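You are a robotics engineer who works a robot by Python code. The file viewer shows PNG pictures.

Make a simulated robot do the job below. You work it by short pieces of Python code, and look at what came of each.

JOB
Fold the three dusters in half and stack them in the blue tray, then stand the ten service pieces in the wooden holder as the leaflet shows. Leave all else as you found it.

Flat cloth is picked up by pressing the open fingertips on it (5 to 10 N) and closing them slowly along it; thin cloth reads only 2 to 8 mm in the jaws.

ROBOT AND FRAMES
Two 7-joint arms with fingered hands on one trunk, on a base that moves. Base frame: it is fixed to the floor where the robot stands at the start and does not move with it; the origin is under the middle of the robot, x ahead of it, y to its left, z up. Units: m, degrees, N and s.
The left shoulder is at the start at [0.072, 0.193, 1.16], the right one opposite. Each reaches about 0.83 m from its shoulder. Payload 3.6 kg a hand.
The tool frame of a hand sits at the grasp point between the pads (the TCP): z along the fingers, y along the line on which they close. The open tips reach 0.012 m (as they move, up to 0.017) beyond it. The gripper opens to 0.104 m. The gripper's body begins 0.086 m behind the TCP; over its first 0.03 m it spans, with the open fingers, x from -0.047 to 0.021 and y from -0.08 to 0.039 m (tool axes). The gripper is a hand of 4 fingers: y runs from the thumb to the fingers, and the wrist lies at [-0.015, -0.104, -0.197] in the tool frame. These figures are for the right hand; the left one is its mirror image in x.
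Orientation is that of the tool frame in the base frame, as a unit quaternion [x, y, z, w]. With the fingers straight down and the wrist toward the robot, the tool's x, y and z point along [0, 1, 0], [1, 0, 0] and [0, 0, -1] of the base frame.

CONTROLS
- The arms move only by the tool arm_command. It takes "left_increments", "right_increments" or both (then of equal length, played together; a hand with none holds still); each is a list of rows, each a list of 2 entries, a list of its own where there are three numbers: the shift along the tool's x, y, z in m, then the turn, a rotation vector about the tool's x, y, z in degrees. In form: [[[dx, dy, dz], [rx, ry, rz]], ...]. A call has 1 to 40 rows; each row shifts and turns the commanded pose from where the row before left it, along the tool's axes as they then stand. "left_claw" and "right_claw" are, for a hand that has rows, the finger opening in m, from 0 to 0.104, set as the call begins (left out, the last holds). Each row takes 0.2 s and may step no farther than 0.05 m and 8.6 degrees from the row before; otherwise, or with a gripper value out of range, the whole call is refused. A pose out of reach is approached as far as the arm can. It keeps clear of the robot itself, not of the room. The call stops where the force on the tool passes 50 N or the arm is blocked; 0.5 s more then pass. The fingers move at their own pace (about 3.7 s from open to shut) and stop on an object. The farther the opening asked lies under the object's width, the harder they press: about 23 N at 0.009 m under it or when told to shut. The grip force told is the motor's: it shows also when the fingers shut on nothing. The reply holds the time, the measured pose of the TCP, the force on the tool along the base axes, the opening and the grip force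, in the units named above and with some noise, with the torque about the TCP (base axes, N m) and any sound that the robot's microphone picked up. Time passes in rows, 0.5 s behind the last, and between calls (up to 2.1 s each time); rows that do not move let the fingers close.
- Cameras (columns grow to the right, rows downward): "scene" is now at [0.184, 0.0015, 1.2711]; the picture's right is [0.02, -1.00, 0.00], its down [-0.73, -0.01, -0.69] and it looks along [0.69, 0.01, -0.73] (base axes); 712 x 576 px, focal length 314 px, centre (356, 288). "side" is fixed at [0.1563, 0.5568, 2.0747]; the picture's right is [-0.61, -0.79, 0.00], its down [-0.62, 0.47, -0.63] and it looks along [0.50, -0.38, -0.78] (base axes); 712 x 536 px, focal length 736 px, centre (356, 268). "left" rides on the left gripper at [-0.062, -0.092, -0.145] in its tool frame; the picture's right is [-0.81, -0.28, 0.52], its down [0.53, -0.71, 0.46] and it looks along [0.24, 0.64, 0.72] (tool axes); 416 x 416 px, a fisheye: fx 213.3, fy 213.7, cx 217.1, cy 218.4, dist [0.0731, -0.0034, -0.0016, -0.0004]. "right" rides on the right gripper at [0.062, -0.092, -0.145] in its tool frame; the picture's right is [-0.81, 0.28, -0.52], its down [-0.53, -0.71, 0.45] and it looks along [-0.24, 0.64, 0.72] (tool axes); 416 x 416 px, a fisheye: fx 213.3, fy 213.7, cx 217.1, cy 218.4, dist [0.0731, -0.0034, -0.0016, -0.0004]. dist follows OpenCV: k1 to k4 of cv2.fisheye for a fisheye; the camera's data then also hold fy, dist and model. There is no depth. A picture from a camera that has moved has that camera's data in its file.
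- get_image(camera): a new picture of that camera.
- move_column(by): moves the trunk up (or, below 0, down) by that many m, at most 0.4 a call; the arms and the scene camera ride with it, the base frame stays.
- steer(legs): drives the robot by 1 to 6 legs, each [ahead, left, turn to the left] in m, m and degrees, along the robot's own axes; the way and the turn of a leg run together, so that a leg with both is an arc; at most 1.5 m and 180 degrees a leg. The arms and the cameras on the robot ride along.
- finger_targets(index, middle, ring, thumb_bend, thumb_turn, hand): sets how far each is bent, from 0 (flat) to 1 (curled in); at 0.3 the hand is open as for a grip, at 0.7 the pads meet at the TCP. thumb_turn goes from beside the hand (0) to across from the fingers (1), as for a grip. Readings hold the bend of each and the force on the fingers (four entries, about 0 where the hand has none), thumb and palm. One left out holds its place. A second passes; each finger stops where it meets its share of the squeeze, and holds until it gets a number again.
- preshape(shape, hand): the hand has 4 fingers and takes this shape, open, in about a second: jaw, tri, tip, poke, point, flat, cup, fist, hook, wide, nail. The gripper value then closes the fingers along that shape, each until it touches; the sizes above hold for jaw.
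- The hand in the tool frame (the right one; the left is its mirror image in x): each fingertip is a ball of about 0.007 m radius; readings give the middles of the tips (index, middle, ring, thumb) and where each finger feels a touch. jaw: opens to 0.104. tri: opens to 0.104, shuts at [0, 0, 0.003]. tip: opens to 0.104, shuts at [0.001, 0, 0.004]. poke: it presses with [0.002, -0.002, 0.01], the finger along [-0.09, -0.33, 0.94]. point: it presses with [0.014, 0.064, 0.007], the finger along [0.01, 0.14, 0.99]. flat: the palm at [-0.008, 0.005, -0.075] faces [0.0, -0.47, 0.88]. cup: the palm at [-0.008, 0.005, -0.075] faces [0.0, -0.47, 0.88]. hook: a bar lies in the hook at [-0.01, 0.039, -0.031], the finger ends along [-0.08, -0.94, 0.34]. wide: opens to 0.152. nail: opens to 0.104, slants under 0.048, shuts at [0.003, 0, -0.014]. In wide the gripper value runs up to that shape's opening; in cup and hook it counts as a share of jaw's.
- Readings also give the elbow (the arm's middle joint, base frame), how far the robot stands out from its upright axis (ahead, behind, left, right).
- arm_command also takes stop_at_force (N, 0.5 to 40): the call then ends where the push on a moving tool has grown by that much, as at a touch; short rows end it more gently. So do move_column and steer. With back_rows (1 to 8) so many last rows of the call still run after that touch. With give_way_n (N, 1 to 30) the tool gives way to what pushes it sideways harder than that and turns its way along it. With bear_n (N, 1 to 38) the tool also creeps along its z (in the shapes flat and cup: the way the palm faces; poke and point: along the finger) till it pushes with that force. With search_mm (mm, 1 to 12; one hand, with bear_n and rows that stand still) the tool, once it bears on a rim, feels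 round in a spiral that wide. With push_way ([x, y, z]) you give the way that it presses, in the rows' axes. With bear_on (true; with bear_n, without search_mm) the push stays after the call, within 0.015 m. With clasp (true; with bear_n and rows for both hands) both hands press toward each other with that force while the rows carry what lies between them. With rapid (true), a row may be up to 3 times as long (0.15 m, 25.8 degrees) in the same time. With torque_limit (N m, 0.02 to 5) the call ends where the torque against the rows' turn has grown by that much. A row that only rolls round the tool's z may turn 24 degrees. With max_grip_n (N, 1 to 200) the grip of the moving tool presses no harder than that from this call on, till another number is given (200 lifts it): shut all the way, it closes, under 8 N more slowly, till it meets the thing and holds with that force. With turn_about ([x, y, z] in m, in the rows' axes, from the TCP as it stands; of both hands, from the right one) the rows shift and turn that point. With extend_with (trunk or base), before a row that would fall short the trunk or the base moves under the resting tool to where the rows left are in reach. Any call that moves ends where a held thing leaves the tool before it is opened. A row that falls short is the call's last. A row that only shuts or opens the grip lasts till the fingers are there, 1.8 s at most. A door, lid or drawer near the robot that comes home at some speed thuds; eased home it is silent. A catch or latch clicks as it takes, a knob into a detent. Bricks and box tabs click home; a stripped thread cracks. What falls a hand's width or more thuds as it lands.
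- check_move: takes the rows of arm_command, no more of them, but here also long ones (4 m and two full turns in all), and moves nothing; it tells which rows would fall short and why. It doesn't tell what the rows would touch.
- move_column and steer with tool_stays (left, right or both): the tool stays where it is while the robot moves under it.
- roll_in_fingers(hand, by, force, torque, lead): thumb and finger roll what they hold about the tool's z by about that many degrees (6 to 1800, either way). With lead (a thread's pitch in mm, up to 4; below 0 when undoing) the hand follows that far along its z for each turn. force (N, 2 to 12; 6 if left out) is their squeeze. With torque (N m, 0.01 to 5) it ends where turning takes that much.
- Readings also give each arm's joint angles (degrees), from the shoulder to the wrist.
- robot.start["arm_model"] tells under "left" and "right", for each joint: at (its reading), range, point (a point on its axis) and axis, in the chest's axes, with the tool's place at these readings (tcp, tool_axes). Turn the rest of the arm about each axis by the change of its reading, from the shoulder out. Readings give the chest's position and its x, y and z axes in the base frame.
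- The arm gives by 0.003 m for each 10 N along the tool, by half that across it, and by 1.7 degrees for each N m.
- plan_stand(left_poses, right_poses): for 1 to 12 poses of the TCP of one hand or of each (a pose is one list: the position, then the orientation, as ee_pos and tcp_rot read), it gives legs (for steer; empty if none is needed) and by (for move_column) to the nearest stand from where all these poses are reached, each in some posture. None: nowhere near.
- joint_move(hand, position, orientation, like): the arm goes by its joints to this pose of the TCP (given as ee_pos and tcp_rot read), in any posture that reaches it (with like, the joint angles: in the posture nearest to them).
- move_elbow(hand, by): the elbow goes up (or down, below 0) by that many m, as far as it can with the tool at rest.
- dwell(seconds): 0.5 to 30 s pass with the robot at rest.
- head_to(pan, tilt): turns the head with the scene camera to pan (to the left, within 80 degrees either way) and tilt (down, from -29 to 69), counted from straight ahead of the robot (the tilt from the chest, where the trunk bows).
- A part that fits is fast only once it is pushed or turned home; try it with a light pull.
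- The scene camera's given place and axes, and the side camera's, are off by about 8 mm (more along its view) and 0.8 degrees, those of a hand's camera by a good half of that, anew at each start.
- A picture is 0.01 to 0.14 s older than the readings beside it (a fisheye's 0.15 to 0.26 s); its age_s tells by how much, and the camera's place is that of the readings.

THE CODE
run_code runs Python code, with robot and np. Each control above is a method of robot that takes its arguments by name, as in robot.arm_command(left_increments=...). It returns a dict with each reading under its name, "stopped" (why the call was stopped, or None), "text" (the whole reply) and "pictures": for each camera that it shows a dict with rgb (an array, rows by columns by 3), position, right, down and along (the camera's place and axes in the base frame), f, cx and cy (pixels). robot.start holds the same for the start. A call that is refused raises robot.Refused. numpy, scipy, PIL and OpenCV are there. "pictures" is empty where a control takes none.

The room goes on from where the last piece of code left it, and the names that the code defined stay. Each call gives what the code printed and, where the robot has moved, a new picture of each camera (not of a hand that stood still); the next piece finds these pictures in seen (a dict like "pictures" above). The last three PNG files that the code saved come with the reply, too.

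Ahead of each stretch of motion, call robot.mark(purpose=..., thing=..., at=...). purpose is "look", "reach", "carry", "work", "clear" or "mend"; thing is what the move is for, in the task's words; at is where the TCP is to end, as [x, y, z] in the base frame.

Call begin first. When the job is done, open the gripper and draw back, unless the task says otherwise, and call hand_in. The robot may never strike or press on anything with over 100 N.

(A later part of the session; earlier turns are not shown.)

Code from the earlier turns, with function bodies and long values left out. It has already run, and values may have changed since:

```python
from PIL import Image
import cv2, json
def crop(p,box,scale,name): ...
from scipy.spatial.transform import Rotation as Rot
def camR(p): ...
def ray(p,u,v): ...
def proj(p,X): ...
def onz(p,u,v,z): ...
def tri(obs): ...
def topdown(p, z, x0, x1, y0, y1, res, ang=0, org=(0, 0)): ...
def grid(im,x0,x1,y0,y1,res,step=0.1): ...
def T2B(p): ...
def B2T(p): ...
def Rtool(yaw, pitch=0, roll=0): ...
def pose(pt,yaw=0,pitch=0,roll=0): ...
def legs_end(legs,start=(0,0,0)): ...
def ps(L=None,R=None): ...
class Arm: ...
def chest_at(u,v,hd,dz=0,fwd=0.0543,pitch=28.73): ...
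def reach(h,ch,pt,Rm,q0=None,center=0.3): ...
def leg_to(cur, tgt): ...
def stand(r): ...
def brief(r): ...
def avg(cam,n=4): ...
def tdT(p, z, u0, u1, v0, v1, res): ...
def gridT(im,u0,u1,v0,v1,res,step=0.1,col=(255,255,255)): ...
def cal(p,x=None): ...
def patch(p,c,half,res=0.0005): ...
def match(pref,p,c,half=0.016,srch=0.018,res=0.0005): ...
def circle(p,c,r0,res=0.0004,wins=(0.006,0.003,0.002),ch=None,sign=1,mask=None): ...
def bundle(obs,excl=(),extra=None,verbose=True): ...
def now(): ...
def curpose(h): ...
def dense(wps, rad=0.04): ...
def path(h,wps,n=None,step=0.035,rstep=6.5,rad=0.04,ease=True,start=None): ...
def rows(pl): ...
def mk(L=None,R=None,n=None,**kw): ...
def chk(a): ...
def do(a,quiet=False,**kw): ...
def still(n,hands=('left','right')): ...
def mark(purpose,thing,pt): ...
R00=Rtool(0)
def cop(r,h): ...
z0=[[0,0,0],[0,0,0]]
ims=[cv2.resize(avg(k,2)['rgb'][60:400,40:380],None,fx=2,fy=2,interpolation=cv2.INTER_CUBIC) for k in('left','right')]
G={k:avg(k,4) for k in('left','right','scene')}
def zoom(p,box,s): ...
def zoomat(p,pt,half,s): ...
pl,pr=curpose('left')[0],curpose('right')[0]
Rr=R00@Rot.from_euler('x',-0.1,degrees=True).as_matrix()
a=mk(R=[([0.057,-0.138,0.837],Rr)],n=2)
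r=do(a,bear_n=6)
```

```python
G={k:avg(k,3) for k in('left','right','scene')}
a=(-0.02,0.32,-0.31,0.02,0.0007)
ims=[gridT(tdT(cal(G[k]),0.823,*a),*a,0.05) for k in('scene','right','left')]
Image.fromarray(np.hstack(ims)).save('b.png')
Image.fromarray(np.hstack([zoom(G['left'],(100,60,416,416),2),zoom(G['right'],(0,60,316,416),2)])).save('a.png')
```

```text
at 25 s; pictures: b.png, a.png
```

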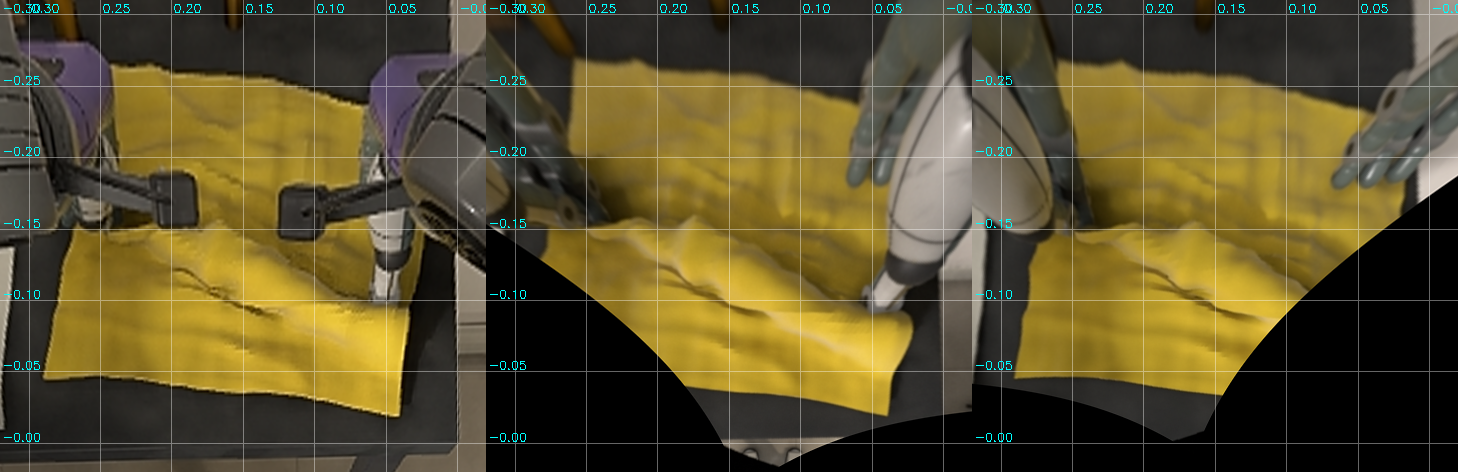

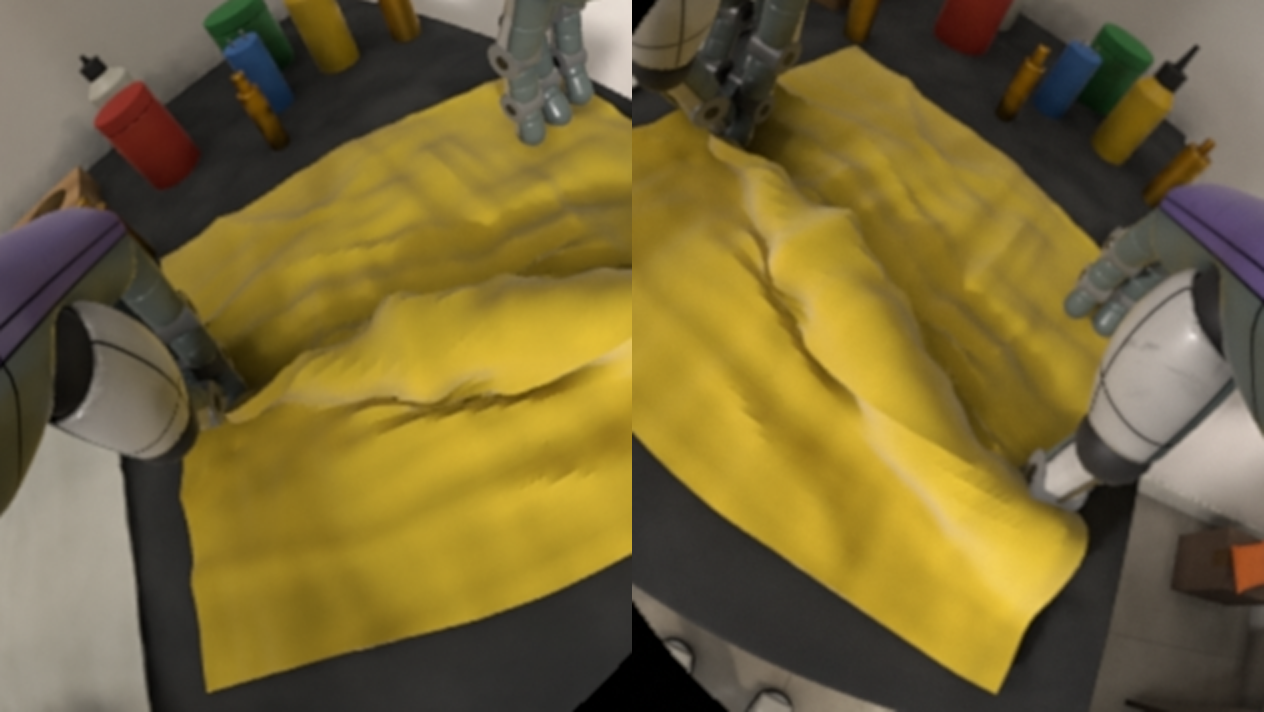

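```python
mark('mend','yellow duster',[0.052,-0.177,0.832])
a=mk(R=[([0.052,-0.177,0.8321],None)],n=8,ease=False)
r=do(a,bear_n=4)
G={k:avg(k,2) for k in('left','right','scene')}
a=(-0.02,0.32,-0.31,0.02,0.0007)
Image.fromarray(np.hstack([gridT(tdT(cal(G[k]),0.823,*a),*a,0.05) for k in('scene','right','left')])).save('b.png')
```

```text
left T [ 0.2429 -0.1469  0.8324] F [0.0, -0.3, 0.7] w 0.005 gf 23.5 q [ 96  43 -90 121  29 -78  84] elb [0.53 0.05 1.06]
right T [ 0.052  -0.1759  0.8323] F [-0.6, 2.2, 2.9] w 0.0748 gf 0.1 q [ 64  31 -48 114  18 -90  52] elb [-0.19  0.09  0.94]
stand (np.float64(0.1484), np.float64(0.3458), np.float64(0.38)) chest [0.316, 0.434, 1.1697] t 27.4 stopped None
>> right joints allow a turn about the tool's z of: [40.0, -220.0]
at 27 s; pictures: scene, right, side, b.png
```

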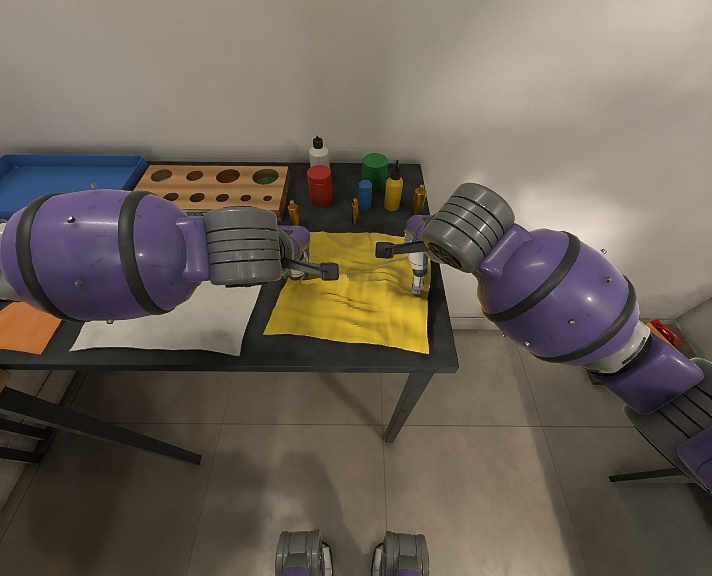

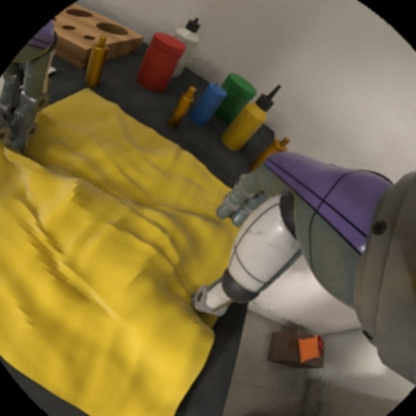

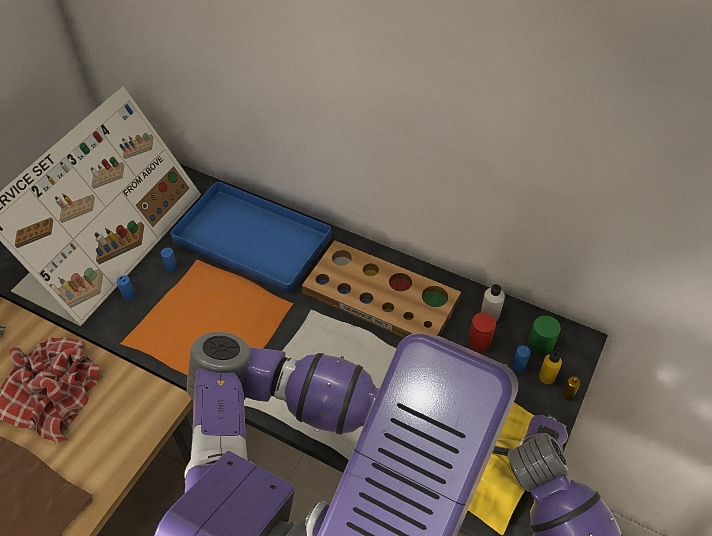

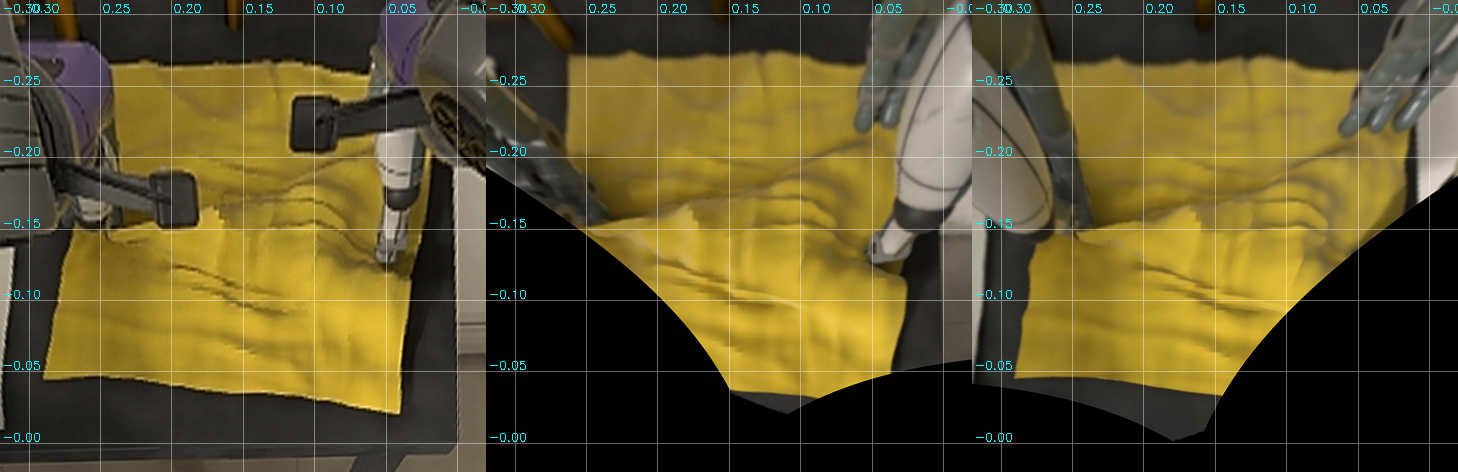

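```python
mark('mend','yellow duster',[0.057,-0.140,0.832])
Rr=R00@Rot.from_euler('x',-0.1,degrees=True).as_matrix()
a=mk(R=[([0.052,-0.176,0.858],Rr),([0.057,-0.140,0.858],Rr),([0.057,-0.140,0.841],Rr)],n=7,rad=0.012)
r=do(a,quiet=True)
a=mk(R=[([0.057,-0.140,0.836],Rr)],n=1); a['right_increments']+=[z0]*5
r=do(a,bear_n=6)
for h in('right',): print(cop(r,h), Rot.from_matrix(R00.T@curpose(h)[1]).as_rotvec(degrees=True),r[h+'_fingertips'],r[h+'_finger forces'])
```

```text
left T [ 0.2428 -0.1468  0.8324] F [0.2, -0.5, 0.6] w 0.005 gf 22.9 q [ 96  43 -90 121  29 -78  84] elb [0.53 0.05 1.06]
right T [ 0.0568 -0.1408  0.8318] F [-1.3, 0.4, 6.8] w 0.074 gf 0.0 q [ 60  32 -48 122  16 -93  55] elb [-0.19  0.11  0.93]
stand (np.float64(0.1484), np.float64(0.3458), np.float64(0.38)) chest [0.3158, 0.4341, 1.1698] t 30.7 stopped None
>> left_mean force: [0.18, -0.33, 0.69]
>> right_mean force: [-0.65, -0.07, 4.75]
>> right joints allow a turn about the tool's z of: [30.0, -230.0]
(array([-1.03, -0.85, -6.8 ]), array([ 0.004, -0.009,  0.05 ]), 'cop y', np.float64(-0.0006), 'cop x', np.float64(-0.0014)) [-0.2476  0.0655  0.3185] [[0.0063, 0.0444, 0.0038], [-0.0112, 0.0442, 0.0033], [-0.0286, 0.0445, 0.0008], [-0.0002, -0.0464, 0.0031]] [0.0, 0.0, 0.0, 0.1, 0.0, 0.0]
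at 31 s; pictures: scene, right, side
```

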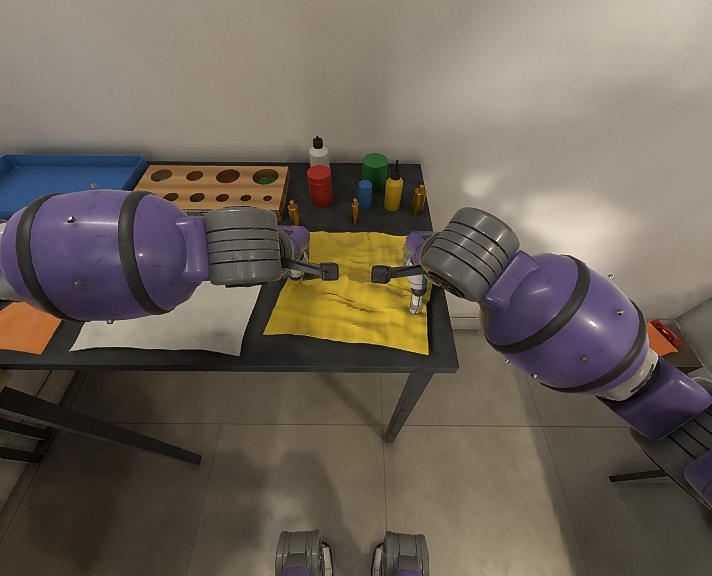

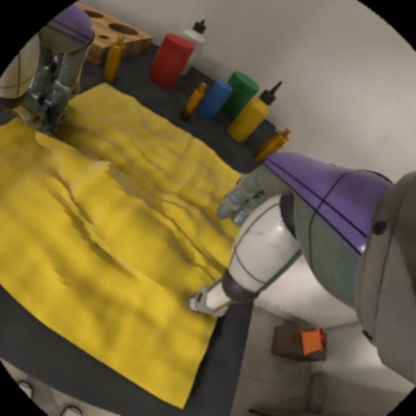

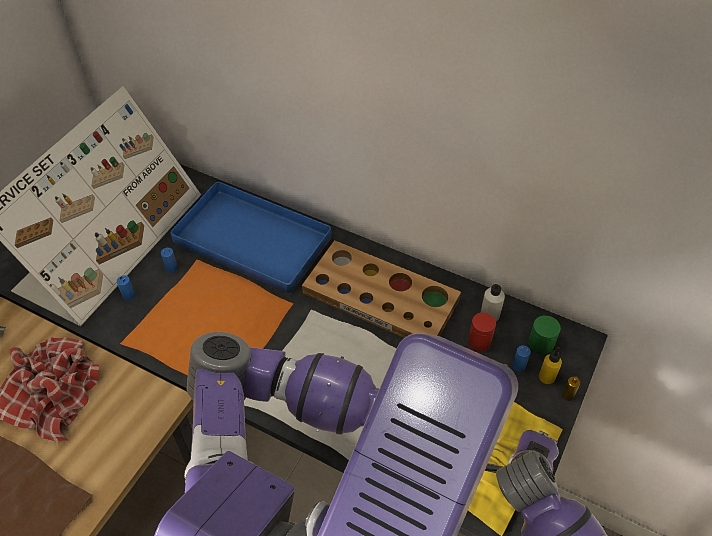

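```python
mark('work','yellow duster',[0.057,-0.140,0.832])
r=do(still(7,('right',)),bear_n=6,right_claw=0.04)
for h in('right',): print(cop(r,h), Rot.from_matrix(R00.T@curpose(h)[1]).as_rotvec(degrees=True),r[h+'_fingertips'],r[h+'_finger forces'])
G={k:avg(k,2) for k in('left','right','scene')}
a=(-0.02,0.32,-0.31,0.02,0.0007)
Image.fromarray(np.hstack([gridT(tdT(cal(G[k]),0.823,*a),*a,0.05) for k in('scene','right','left')])).save('b.png')
```

```text
left T [ 0.2429 -0.147   0.8324] F [0.0, -0.1, 0.1] w 0.005 gf 23.3 q [ 96  43 -90 121  29 -78  84] elb [0.53 0.05 1.07]
right T [ 0.0577 -0.1417  0.8329] F [0.4, -1.4, 6.5] w 0.0364 gf 0.1 q [ 60  32 -48 122  16 -93  55] elb [-0.19  0.11  0.93]
stand (np.float64(0.1485), np.float64(0.3458), np.float64(0.38)) chest [0.3161, 0.4338, 1.1698] t 32.5 stopped stopped in row 3 (right hand): the held thing left the tool; the commanded pose is now the measured one
>> left_mean force: [0.14, -0.03, 0.93]
>> right_mean force: [-0.17, -0.23, 3.0]
>> right joints allow a turn about the tool's z of: [30.0, -230.0]
>> stopped in row 3 (right hand): the held thing left the tool; the commanded pose is now the measured one
(array([-0.17,  1.47, -6.49]), array([0.031, 0.003, 0.01 ]), 'cop y', np.float64(-0.0048), 'cop x', np.float64(0.0004)) [-0.2712  0.1778  0.1832] [[0.0062, 0.03, 0.0039], [-0.0116, 0.0258, 0.0039], [-0.028, 0.0276, 0.0003], [0.0003, -0.0252, 0.0034]] [0.1, 0.0, 0.0, 0.1, 0.0, 0.1]
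at 33 s; pictures: scene, right, side, b.png
```

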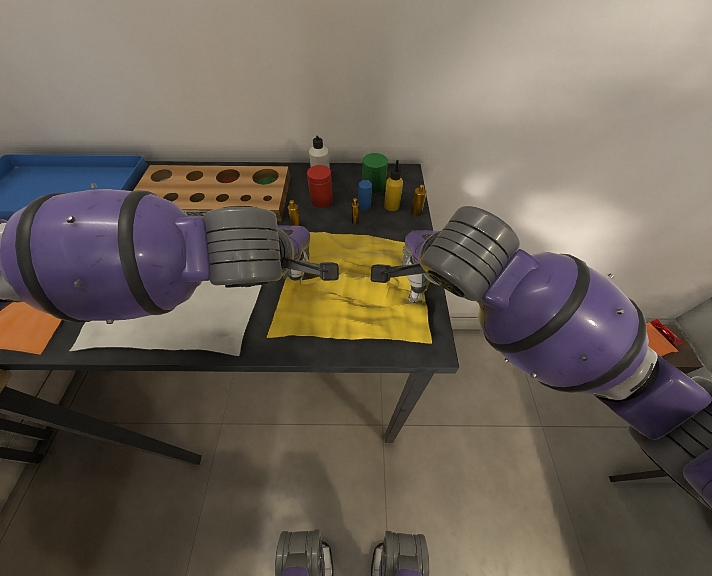

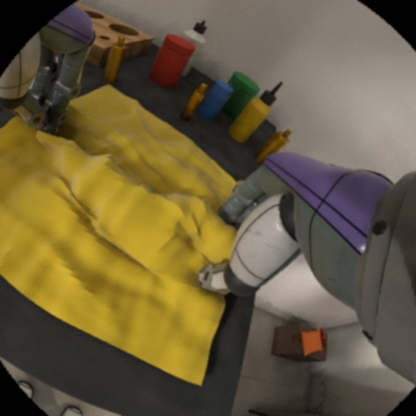

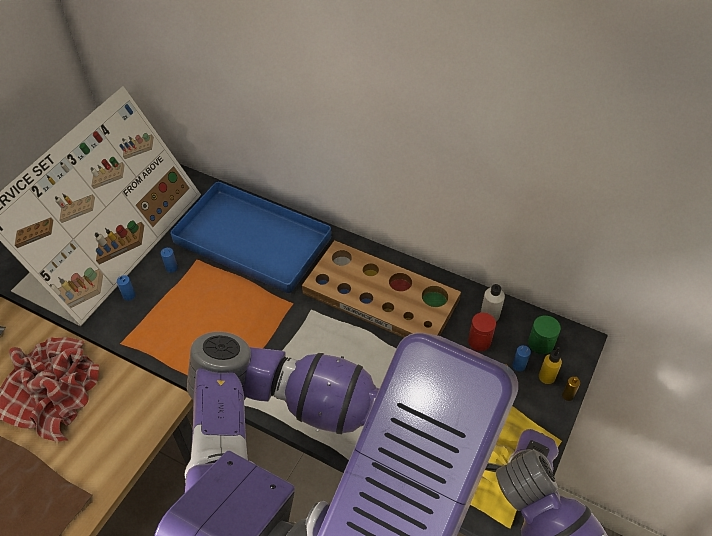

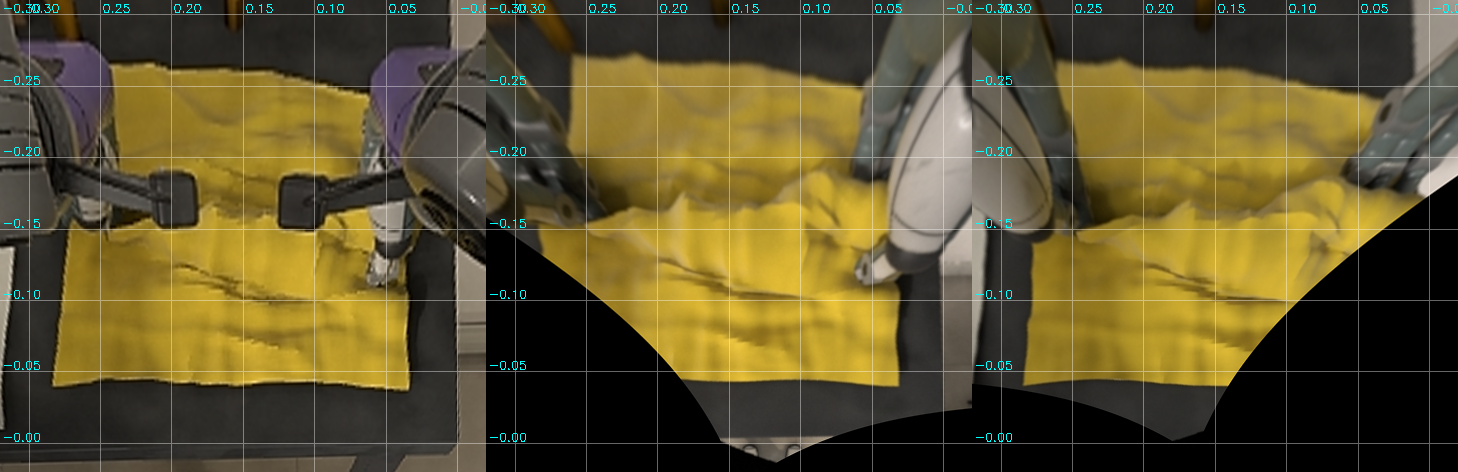

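```python
r=do(still(8,('right',)),bear_n=4,right_claw=0.0)
for h in('left','right',): print(cop(r,h),r[h+'_fingertips'],r[h+'_finger forces'])
G={k:avg(k,2) for k in('left','right','scene')}
a=(-0.02,0.32,-0.31,0.02,0.0007)
Image.fromarray(np.hstack([gridT(tdT(cal(G[k]),0.823,*a),*a,0.05) for k in('scene','right','left')])).save('b.png')
```

```text
left T [ 0.2428 -0.1469  0.8326] F [-0.1, -0.2, 0.1] w 0.005 gf 22.9 q [ 96  43 -90 121  29 -78  84] elb [0.53 0.05 1.06]
right T [ 0.0568 -0.1412  0.8316] F [-1.1, -0.5, 4.0] w 0.0022 gf 23.2 q [ 60  32 -48 122  16 -93  55] elb [-0.19  0.11  0.93]
stand (np.float64(0.1484), np.float64(0.3458), np.float64(0.38)) chest [0.3158, 0.4338, 1.1697] t 36.4 stopped None
>> left_mean force: [-0.07, -0.1, 0.02]
>> right_mean force: [-1.11, 0.22, 3.52]
>> right joints allow a turn about the tool's z of: [30.0, -230.0]
(array([-0.17,  0.15, -0.1 ]), array([-0.022,  0.002, -0.01 ]), 'cop y', np.float64(0.2318), 'cop x', np.float64(0.0164)) [[-0.0018, 0.0069, 0.0031], [0.0117, 0.0124, 0.0014], [0.0274, 0.0077, 0.0003], [0.0055, 0.0072, -0.003]] [0.0, 0.0, 0.0, 0.0, 0.0, 0.0]
(array([-1.2 ,  0.04, -4.  ]), array([ 0.013, -0.005,  0.   ]), 'cop y', np.float64(-0.0033), 'cop x', np.float64(-0.0013)) [[0.006, 0.0025, 0.0044], [-0.0109, 0.0103, 0.0012], [-0.0279, 0.0022, 0.0009], [-0.0039, -0.0051, 0.0011]] [0.0, 0.1, 0.0, 0.1, 0.0, 0.0]
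at 36 s; pictures: scene, right, side, b.png
```

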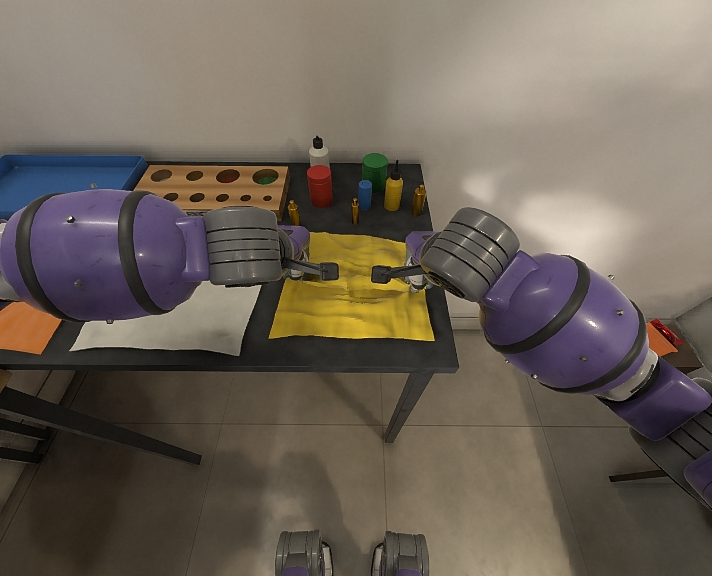

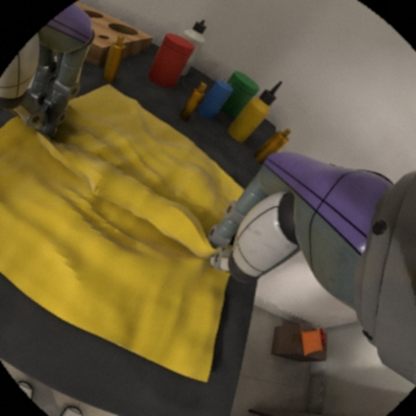

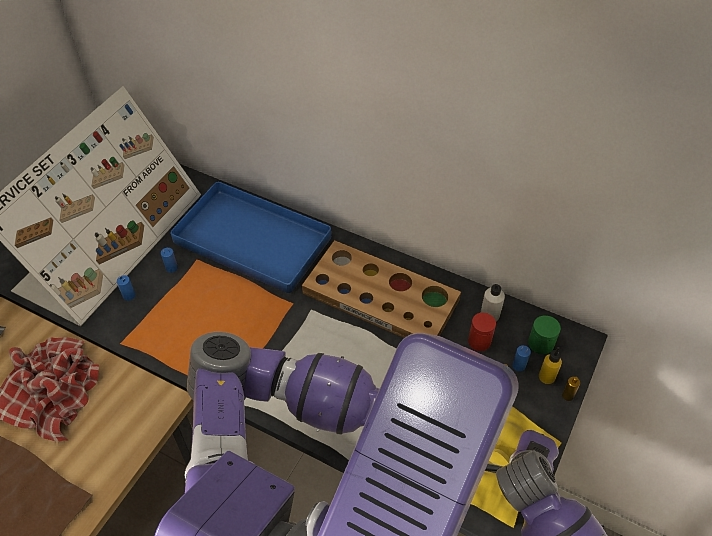

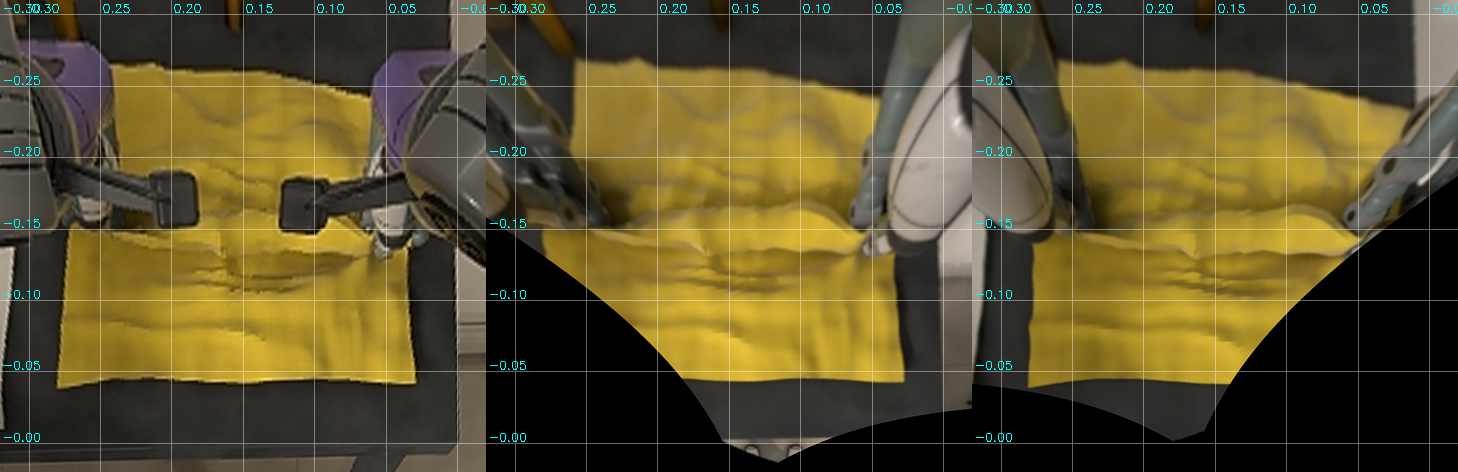

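```python
mark('work','yellow duster',[0.244,-0.144,0.88])
r=do(mk(L=[([0.244,-0.144,0.88],R00)],R=[([0.056,-0.143,0.88],R00)],n=7))
for h in('left','right',): print(r[h+'_fingertips'],r[h+'_finger forces'])
```

```text
left T [ 0.2434 -0.1456  0.8555] F [-0.2, 0.2, 0.0] w 0.0 gf 0.0 q [ 98  44 -88 123  33 -80  82] elb [0.54 0.04 1.07]
right T [ 0.0568 -0.1415  0.854 ] F [0.0, 0.2, -0.2] w 0.0016 gf 22.6 q [ 62  31 -46 123  18 -97  54] elb [-0.19  0.1   0.94]
stand (np.float64(0.1485), np.float64(0.3458), np.float64(0.38)) chest [0.316, 0.4337, 1.1698] t 37.3 stopped stopped in row 4 (left hand): the held thing left the tool; the commanded pose is now the measured one
>> left joints allow a turn about the tool's z of: [230.0, -100.0]
>> right joints allow a turn about the tool's z of: [30.0, -230.0]
>> stopped in row 4 (left hand): the held thing left the tool; the commanded pose is now the measured one
[[-0.0065, 0.0072, 0.0043], [0.0112, 0.0112, 0.0035], [0.027, 0.0047, 0.0018], [0.0026, 0.0027, -0.0001]] [0.0, 0.1, 0.1, 0.0, 0.0, 0.1]
[[0.0056, 0.0016, 0.0041], [-0.0106, 0.0118, 0.0015], [-0.0276, 0.0008, 0.001], [-0.0058, -0.0043, 0.0]] [0.0, 0.1, 0.0, 0.1, 0.0, 0.0]
at 37 s; pictures: scene, right, left, side
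```

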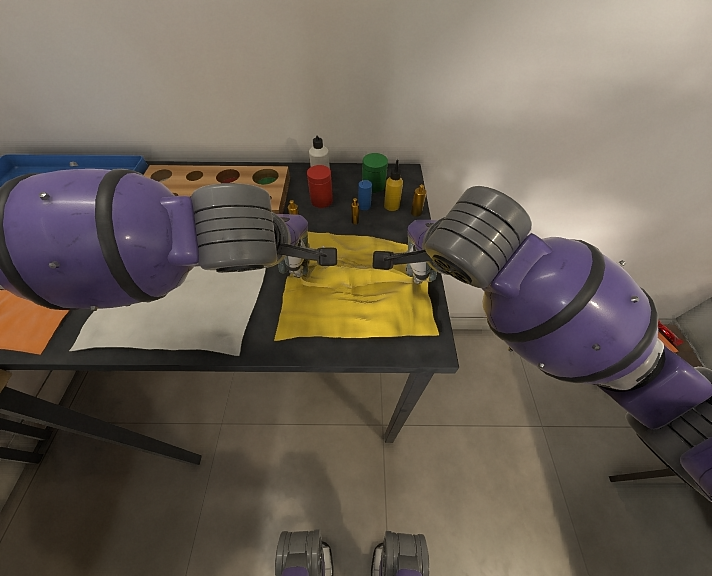

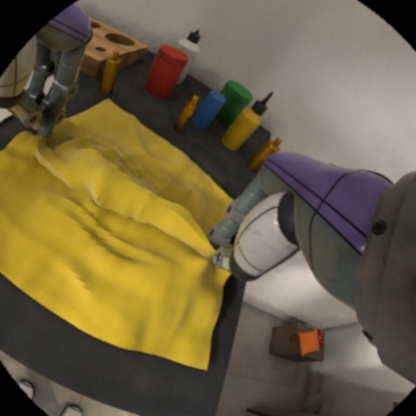

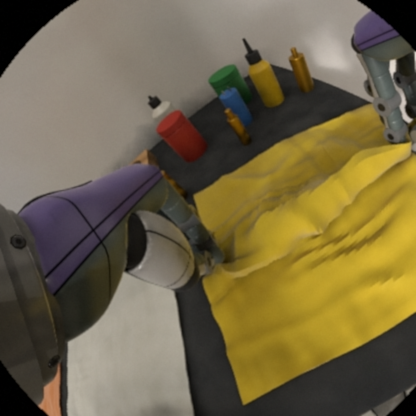

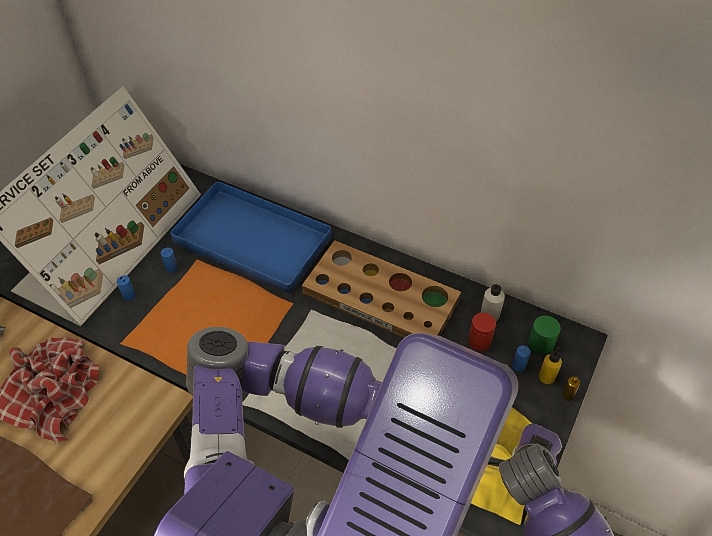

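```python
G={k:avg(k,4) for k in('left','right','scene')}
pl,pr=curpose('left')[0],curpose('right')[0]
Image.fromarray(np.vstack([np.hstack([zoomat(G['left'],pl,60,5),zoomat(G['right'],pr,60,5)]),np.hstack([zoomat(G['right'],pl,60,5),zoomat(G['left'],pr,60,5)])])).save('a.png')
a=(-0.02,0.32,-0.31,0.02,0.0007)
Image.fromarray(np.hstack([gridT(tdT(cal(G[k]),0.823,*a),*a,0.05) for k in('scene','right','left')])).save('b.png')
```

```text
at 37 s; pictures: a.png, b.png
```

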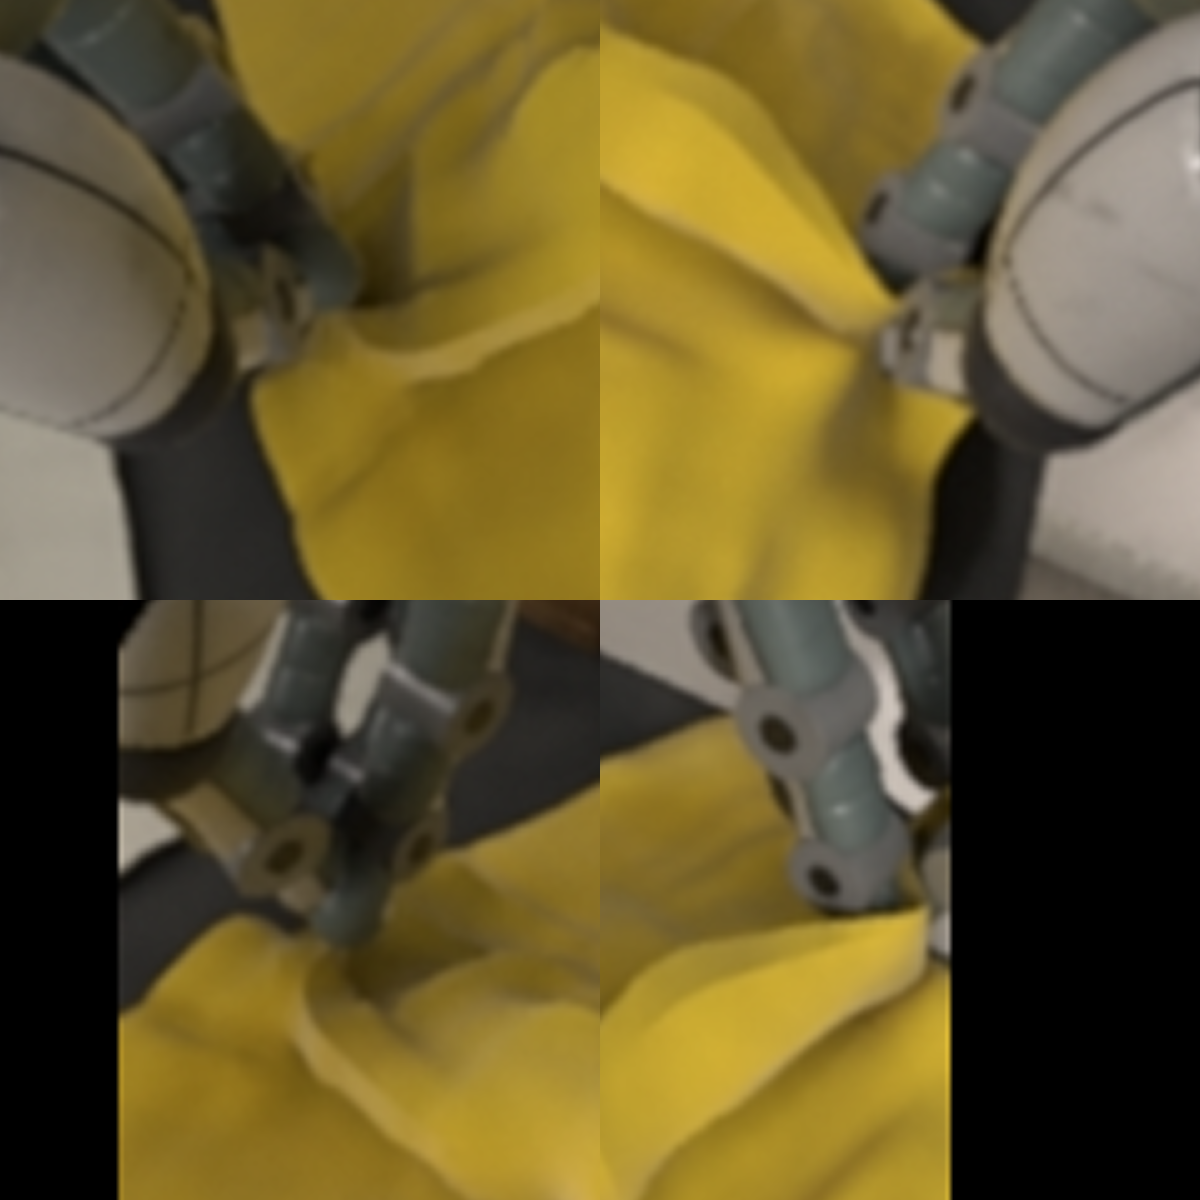

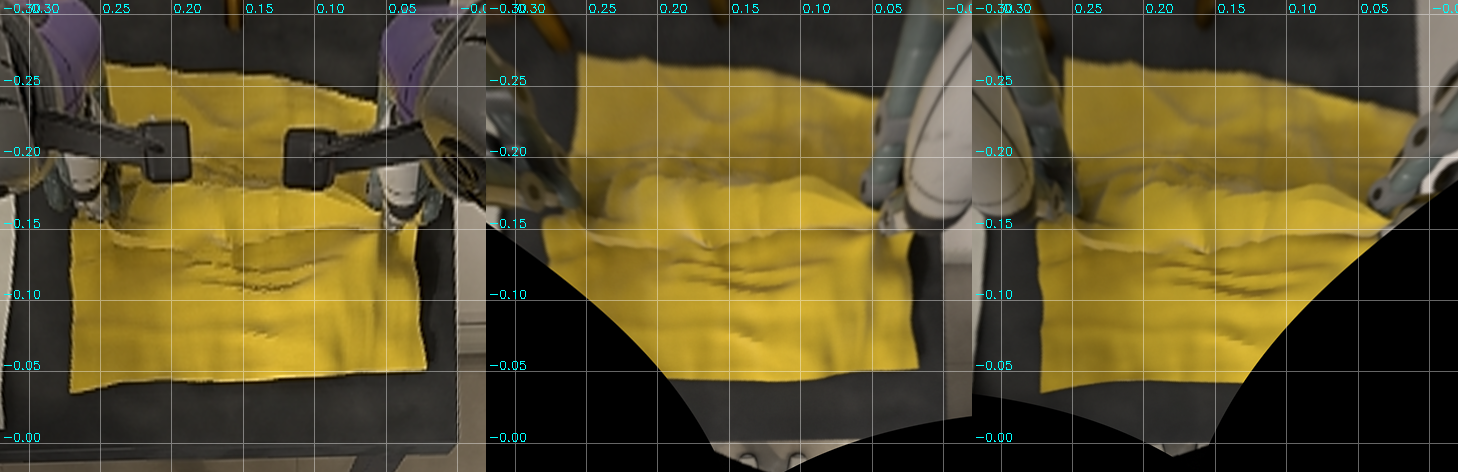

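```python
mark('mend','yellow duster',[0.237,-0.149,0.832])
Rl=R00@Rot.from_euler('x',-0.55,degrees=True).as_matrix()
a=mk(L=[([0.237,-0.149,0.860],Rl)],n=2); a['left_increments']+=[z0]*9
r=do(a,left_claw=0.075,quiet=True)
a=mk(L=[([0.237,-0.149,0.837],Rl)],n=3); a['left_increments']+=[z0]*6
r=do(a,bear_n=6)
for h in('left',): print(cop(r,h), Rot.from_matrix(R00.T@curpose(h)[1]).as_rotvec(degrees=True),r[h+'_fingertips'],r[h+'_finger forces'])
```

```text
left T [ 0.2374 -0.1496  0.8327] F [0.0, 1.5, 7.5] w 0.0766 gf 0.0 q [ 95  42 -89 120  30 -80  83] elb [0.53 0.04 1.06]
right T [ 0.0568 -0.141   0.8543] F [0.1, 0.2, -0.1] w 0.0016 gf 23.4 q [ 62  31 -46 123  18 -97  54] elb [-0.19  0.1   0.94]
stand (np.float64(0.1484), np.float64(0.3458), np.float64(0.38)) chest [0.3158, 0.4342, 1.1698] t 41.9 stopped None
>> left_mean force: [0.36, 0.89, 7.6]
>> right_mean force: [0.01, 0.16, -0.18]
>> left joints allow a turn about the tool's z of: [230.0, -100.0]
(array([ 0.66, -1.27, -7.51]), array([-0.14 ,  0.069,  0.03 ]), 'cop y', np.float64(0.0186), 'cop x', np.float64(0.0092)) [-0.7896  0.4208 -0.1534] [[-0.0057, 0.0443, 0.0042], [0.011, 0.044, 0.0041], [0.0271, 0.0453, 0.0009], [0.0002, -0.0452, 0.0028]] [0.1, 0.1, 0.0, 0.0, 0.1, 0.0]
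at 42 s; pictures: scene, left, side
```

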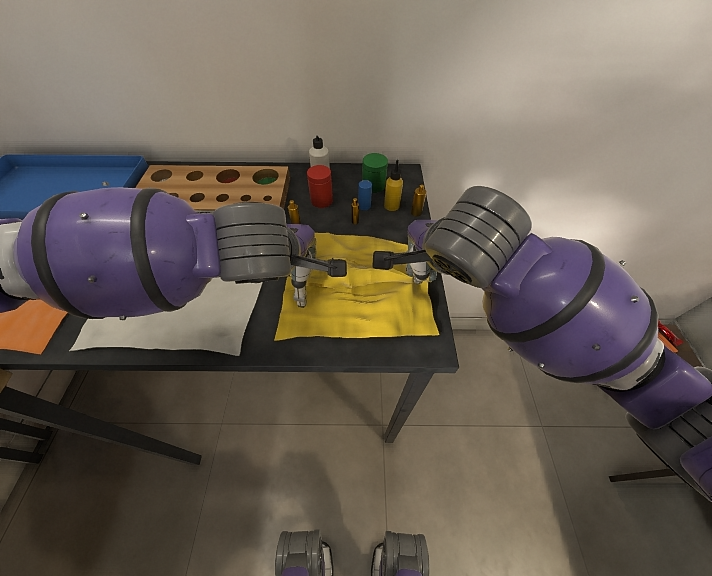

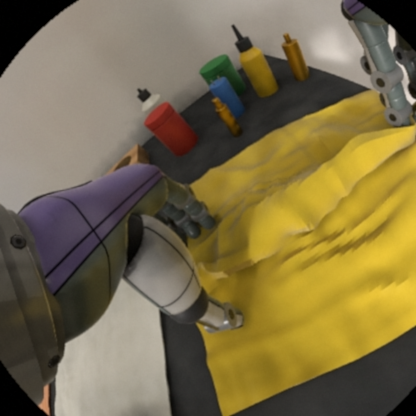

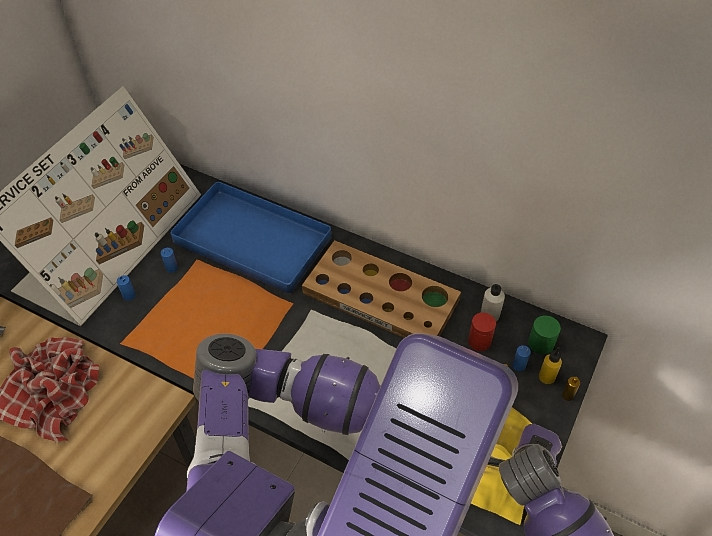

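```python
mark('work','yellow duster',[0.237,-0.149,0.832])
a=still(7,('left',)); a['left_increments']=[[[0,0,0],[-0.15,0,0]]]+[z0]*6
r=do(a,bear_n=6,left_claw=0.04)
print(cop(r,'left'),r['left_fingertips'])
G1={k:avg(k,2) for k in('left','right','scene')}
r=do(still(8,('left',)),bear_n=4,left_claw=0.0)
print(cop(r,'left'),r['left_fingertips'])
G={k:avg(k,2) for k in('left','right','scene')}
a=(-0.02,0.32,-0.31,0.02,0.0007)
Image.fromarray(np.vstack([np.hstack([gridT(tdT(cal(g[k]),0.823,*a),*a,0.05) for k in('scene','right','left')]) for g in(G1,G)])).save('b.png')
```

```text
left T [ 0.2368 -0.1502  0.8315] F [1.1, -2.1, 5.9] w 0.0217 gf 2.4 q [ 95  41 -89 119  30 -80  83] elb [0.53 0.04 1.06]
right T [ 0.0567 -0.1413  0.8542] F [-0.1, 0.2, 0.0] w 0.0016 gf 23.0 q [ 62  31 -46 123  18 -97  54] elb [-0.19  0.1   0.94]
stand (np.float64(0.1485), np.float64(0.3458), np.float64(0.38)) chest [0.316, 0.4337, 1.1698] t 43.8 stopped None
>> left_mean force: [-0.18, 0.1, 4.62]
>> right_mean force: [-0.05, 0.14, -0.09]
>> left joints allow a turn about the tool's z of: [230.0, -100.0]
(array([ 0.2 ,  2.43, -5.87]), array([-0.108,  0.073, -0.01 ]), 'cop y', np.float64(0.0184), 'cop x', np.float64(0.0124)) [[-0.0055, 0.0081, 0.0019], [0.0107, 0.0195, 0.0032], [0.0272, 0.0131, 0.0009], [-0.0002, -0.0134, 0.0011]]
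left T [ 0.2361 -0.1489  0.8328] F [-0.8, 0.5, 5.1] w 0.0008 gf 23.0 q [ 95  42 -89 120  30 -80  83] elb [0.53 0.04 1.06]
right T [ 0.0569 -0.1412  0.8542] F [0.3, 0.4, 0.2] w 0.0016 gf 22.7 q [ 62  31 -46 123  18 -97  54] elb [-0.19  0.1   0.94]
stand (np.float64(0.1485), np.float64(0.3458), np.float64(0.38)) chest [0.316, 0.4339, 1.1698] t 46.3 stopped None
>> left_mean force: [-0.5, 0.09, 4.66]
>> right_mean force: [0.06, 0.23, 0.04]
>> left joints allow a turn about the tool's z of: [230.0, -100.0]
(array([-0.53, -0.73, -5.11]), array([-0.029, -0.034, -0.01 ]), 'cop y', np.float64(0.0056), 'cop x', np.float64(-0.0067)) [[-0.007, 0.0038, 0.0044], [0.0117, 0.0066, 0.0027], [0.0268, -0.0003, -0.0003], [0.0016, -0.0054, 0.0013]]
at 49 s; pictures: scene, left, side, b.png
```

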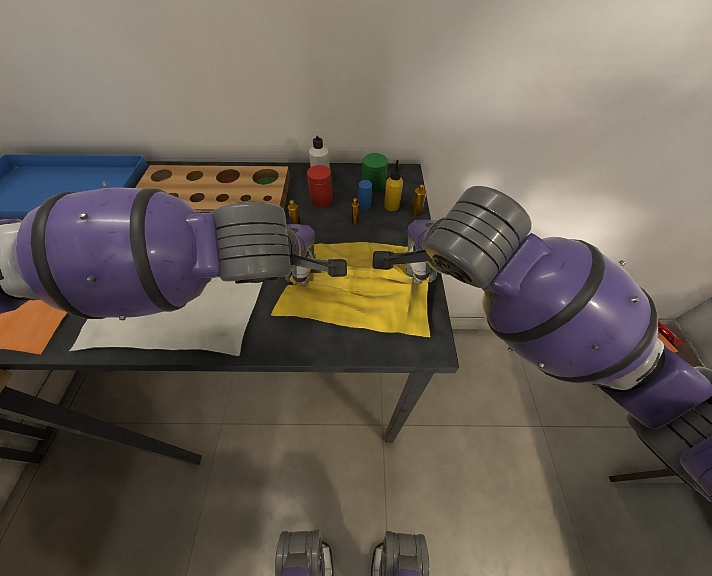

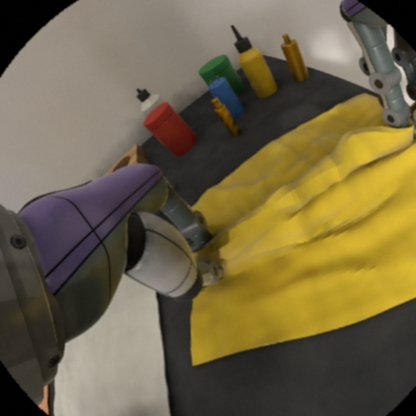

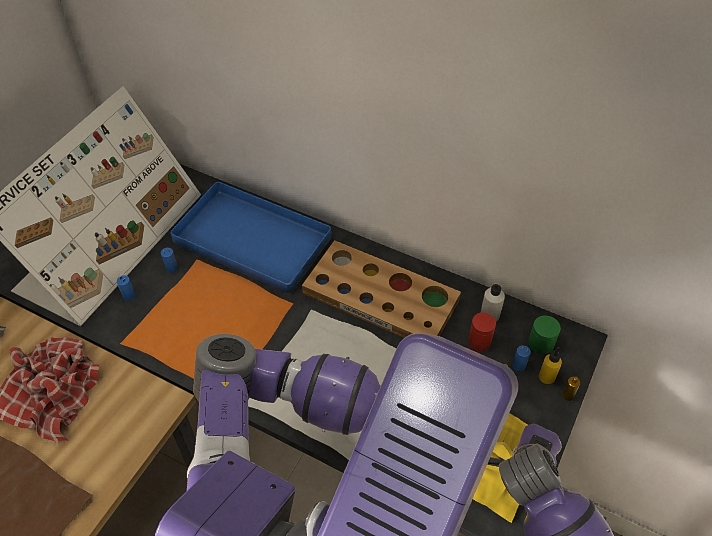

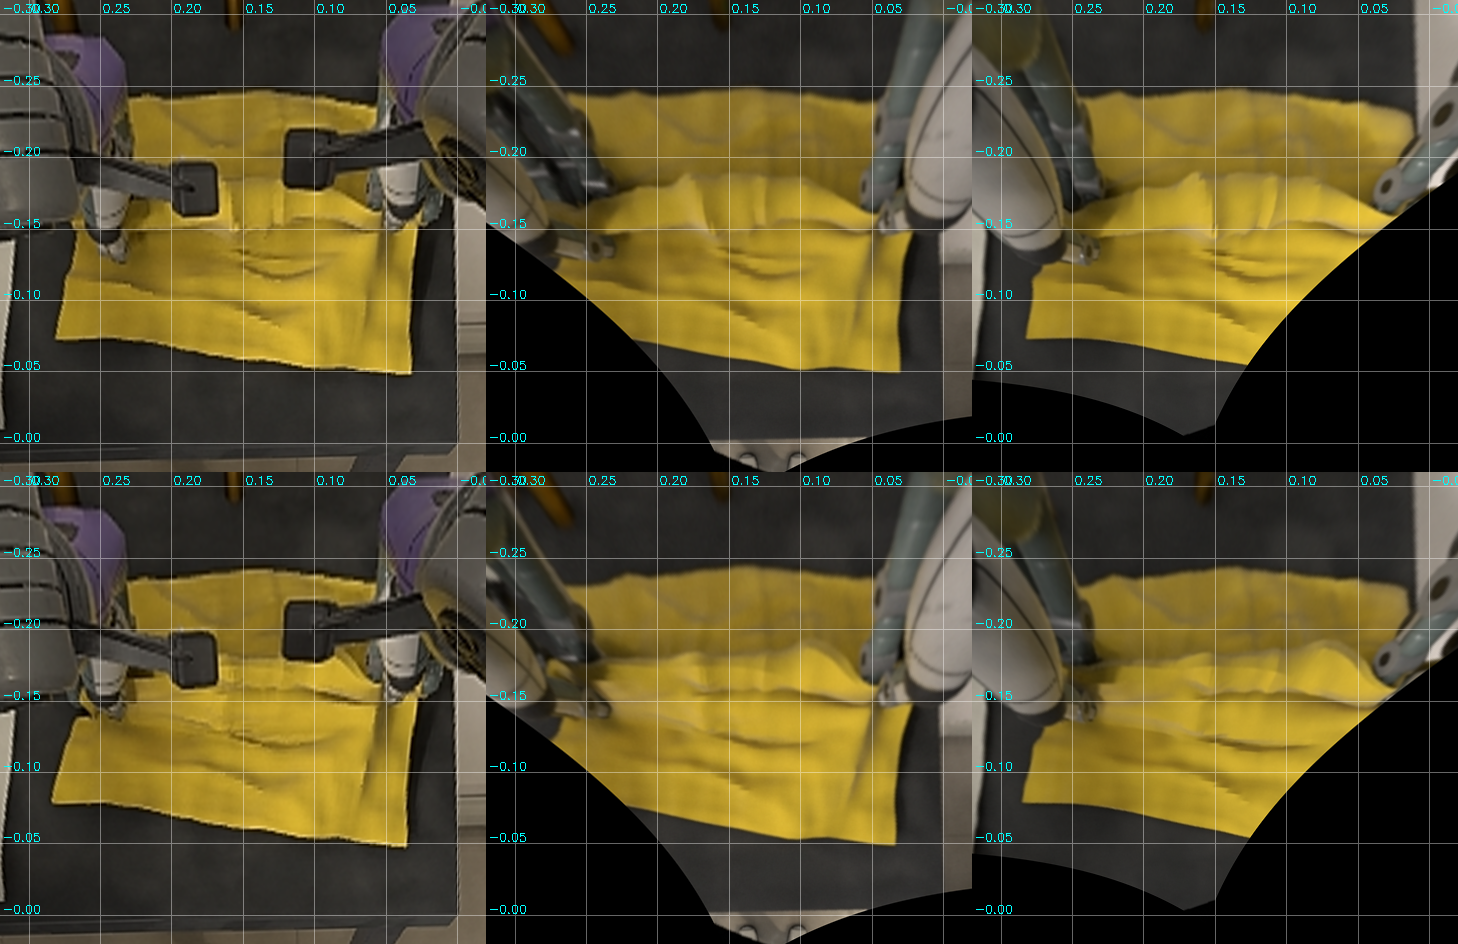

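```python
mark('work','yellow duster',[0.238,-0.146,0.97])
r=do(mk(L=[([0.238,-0.146,0.96],R00)],R=[([0.055,-0.144,0.975],R00)],n=14))
for h in('left','right',): print(r[h+'_fingertips'],r[h+'_finger forces'])
```

```text
left T [ 0.2382 -0.1461  0.9592] F [-2.0, -0.8, -0.3] w 0.0 gf 23.2 q [108  43 -79 126  49 -92  79] elb [0.53 0.03 1.12]
right T [ 0.0557 -0.144   0.9756] F [2.0, 1.1, -0.1] w 0.0016 gf 23.6 q [  82   31  -46  127   36 -112   60] elb [-0.19  0.03  1.01]
stand (np.float64(0.1484), np.float64(0.3458), np.float64(0.38)) chest [0.316, 0.4337, 1.1697] t 52.2 stopped None
>> left joints allow a turn about the tool's z of: [230.0, -100.0]
>> right joints allow a turn about the tool's z of: [100.0, -230.0]
[[-0.0072, 0.0031, 0.0041], [0.0117, 0.0066, 0.0027], [0.0268, -0.0003, -0.0003], [0.0016, -0.0054, 0.0013]] [0.0, 0.1, 0.0, 0.0, 0.0, 0.1]
[[0.0056, 0.0016, 0.0041], [-0.0106, 0.0118, 0.0015], [-0.0276, 0.0008, 0.001], [-0.0058, -0.0043, 0.0]] [0.0, 0.0, 0.0, 0.1, 0.0, 0.0]
at 53 s; pictures: scene, right, left, side
```

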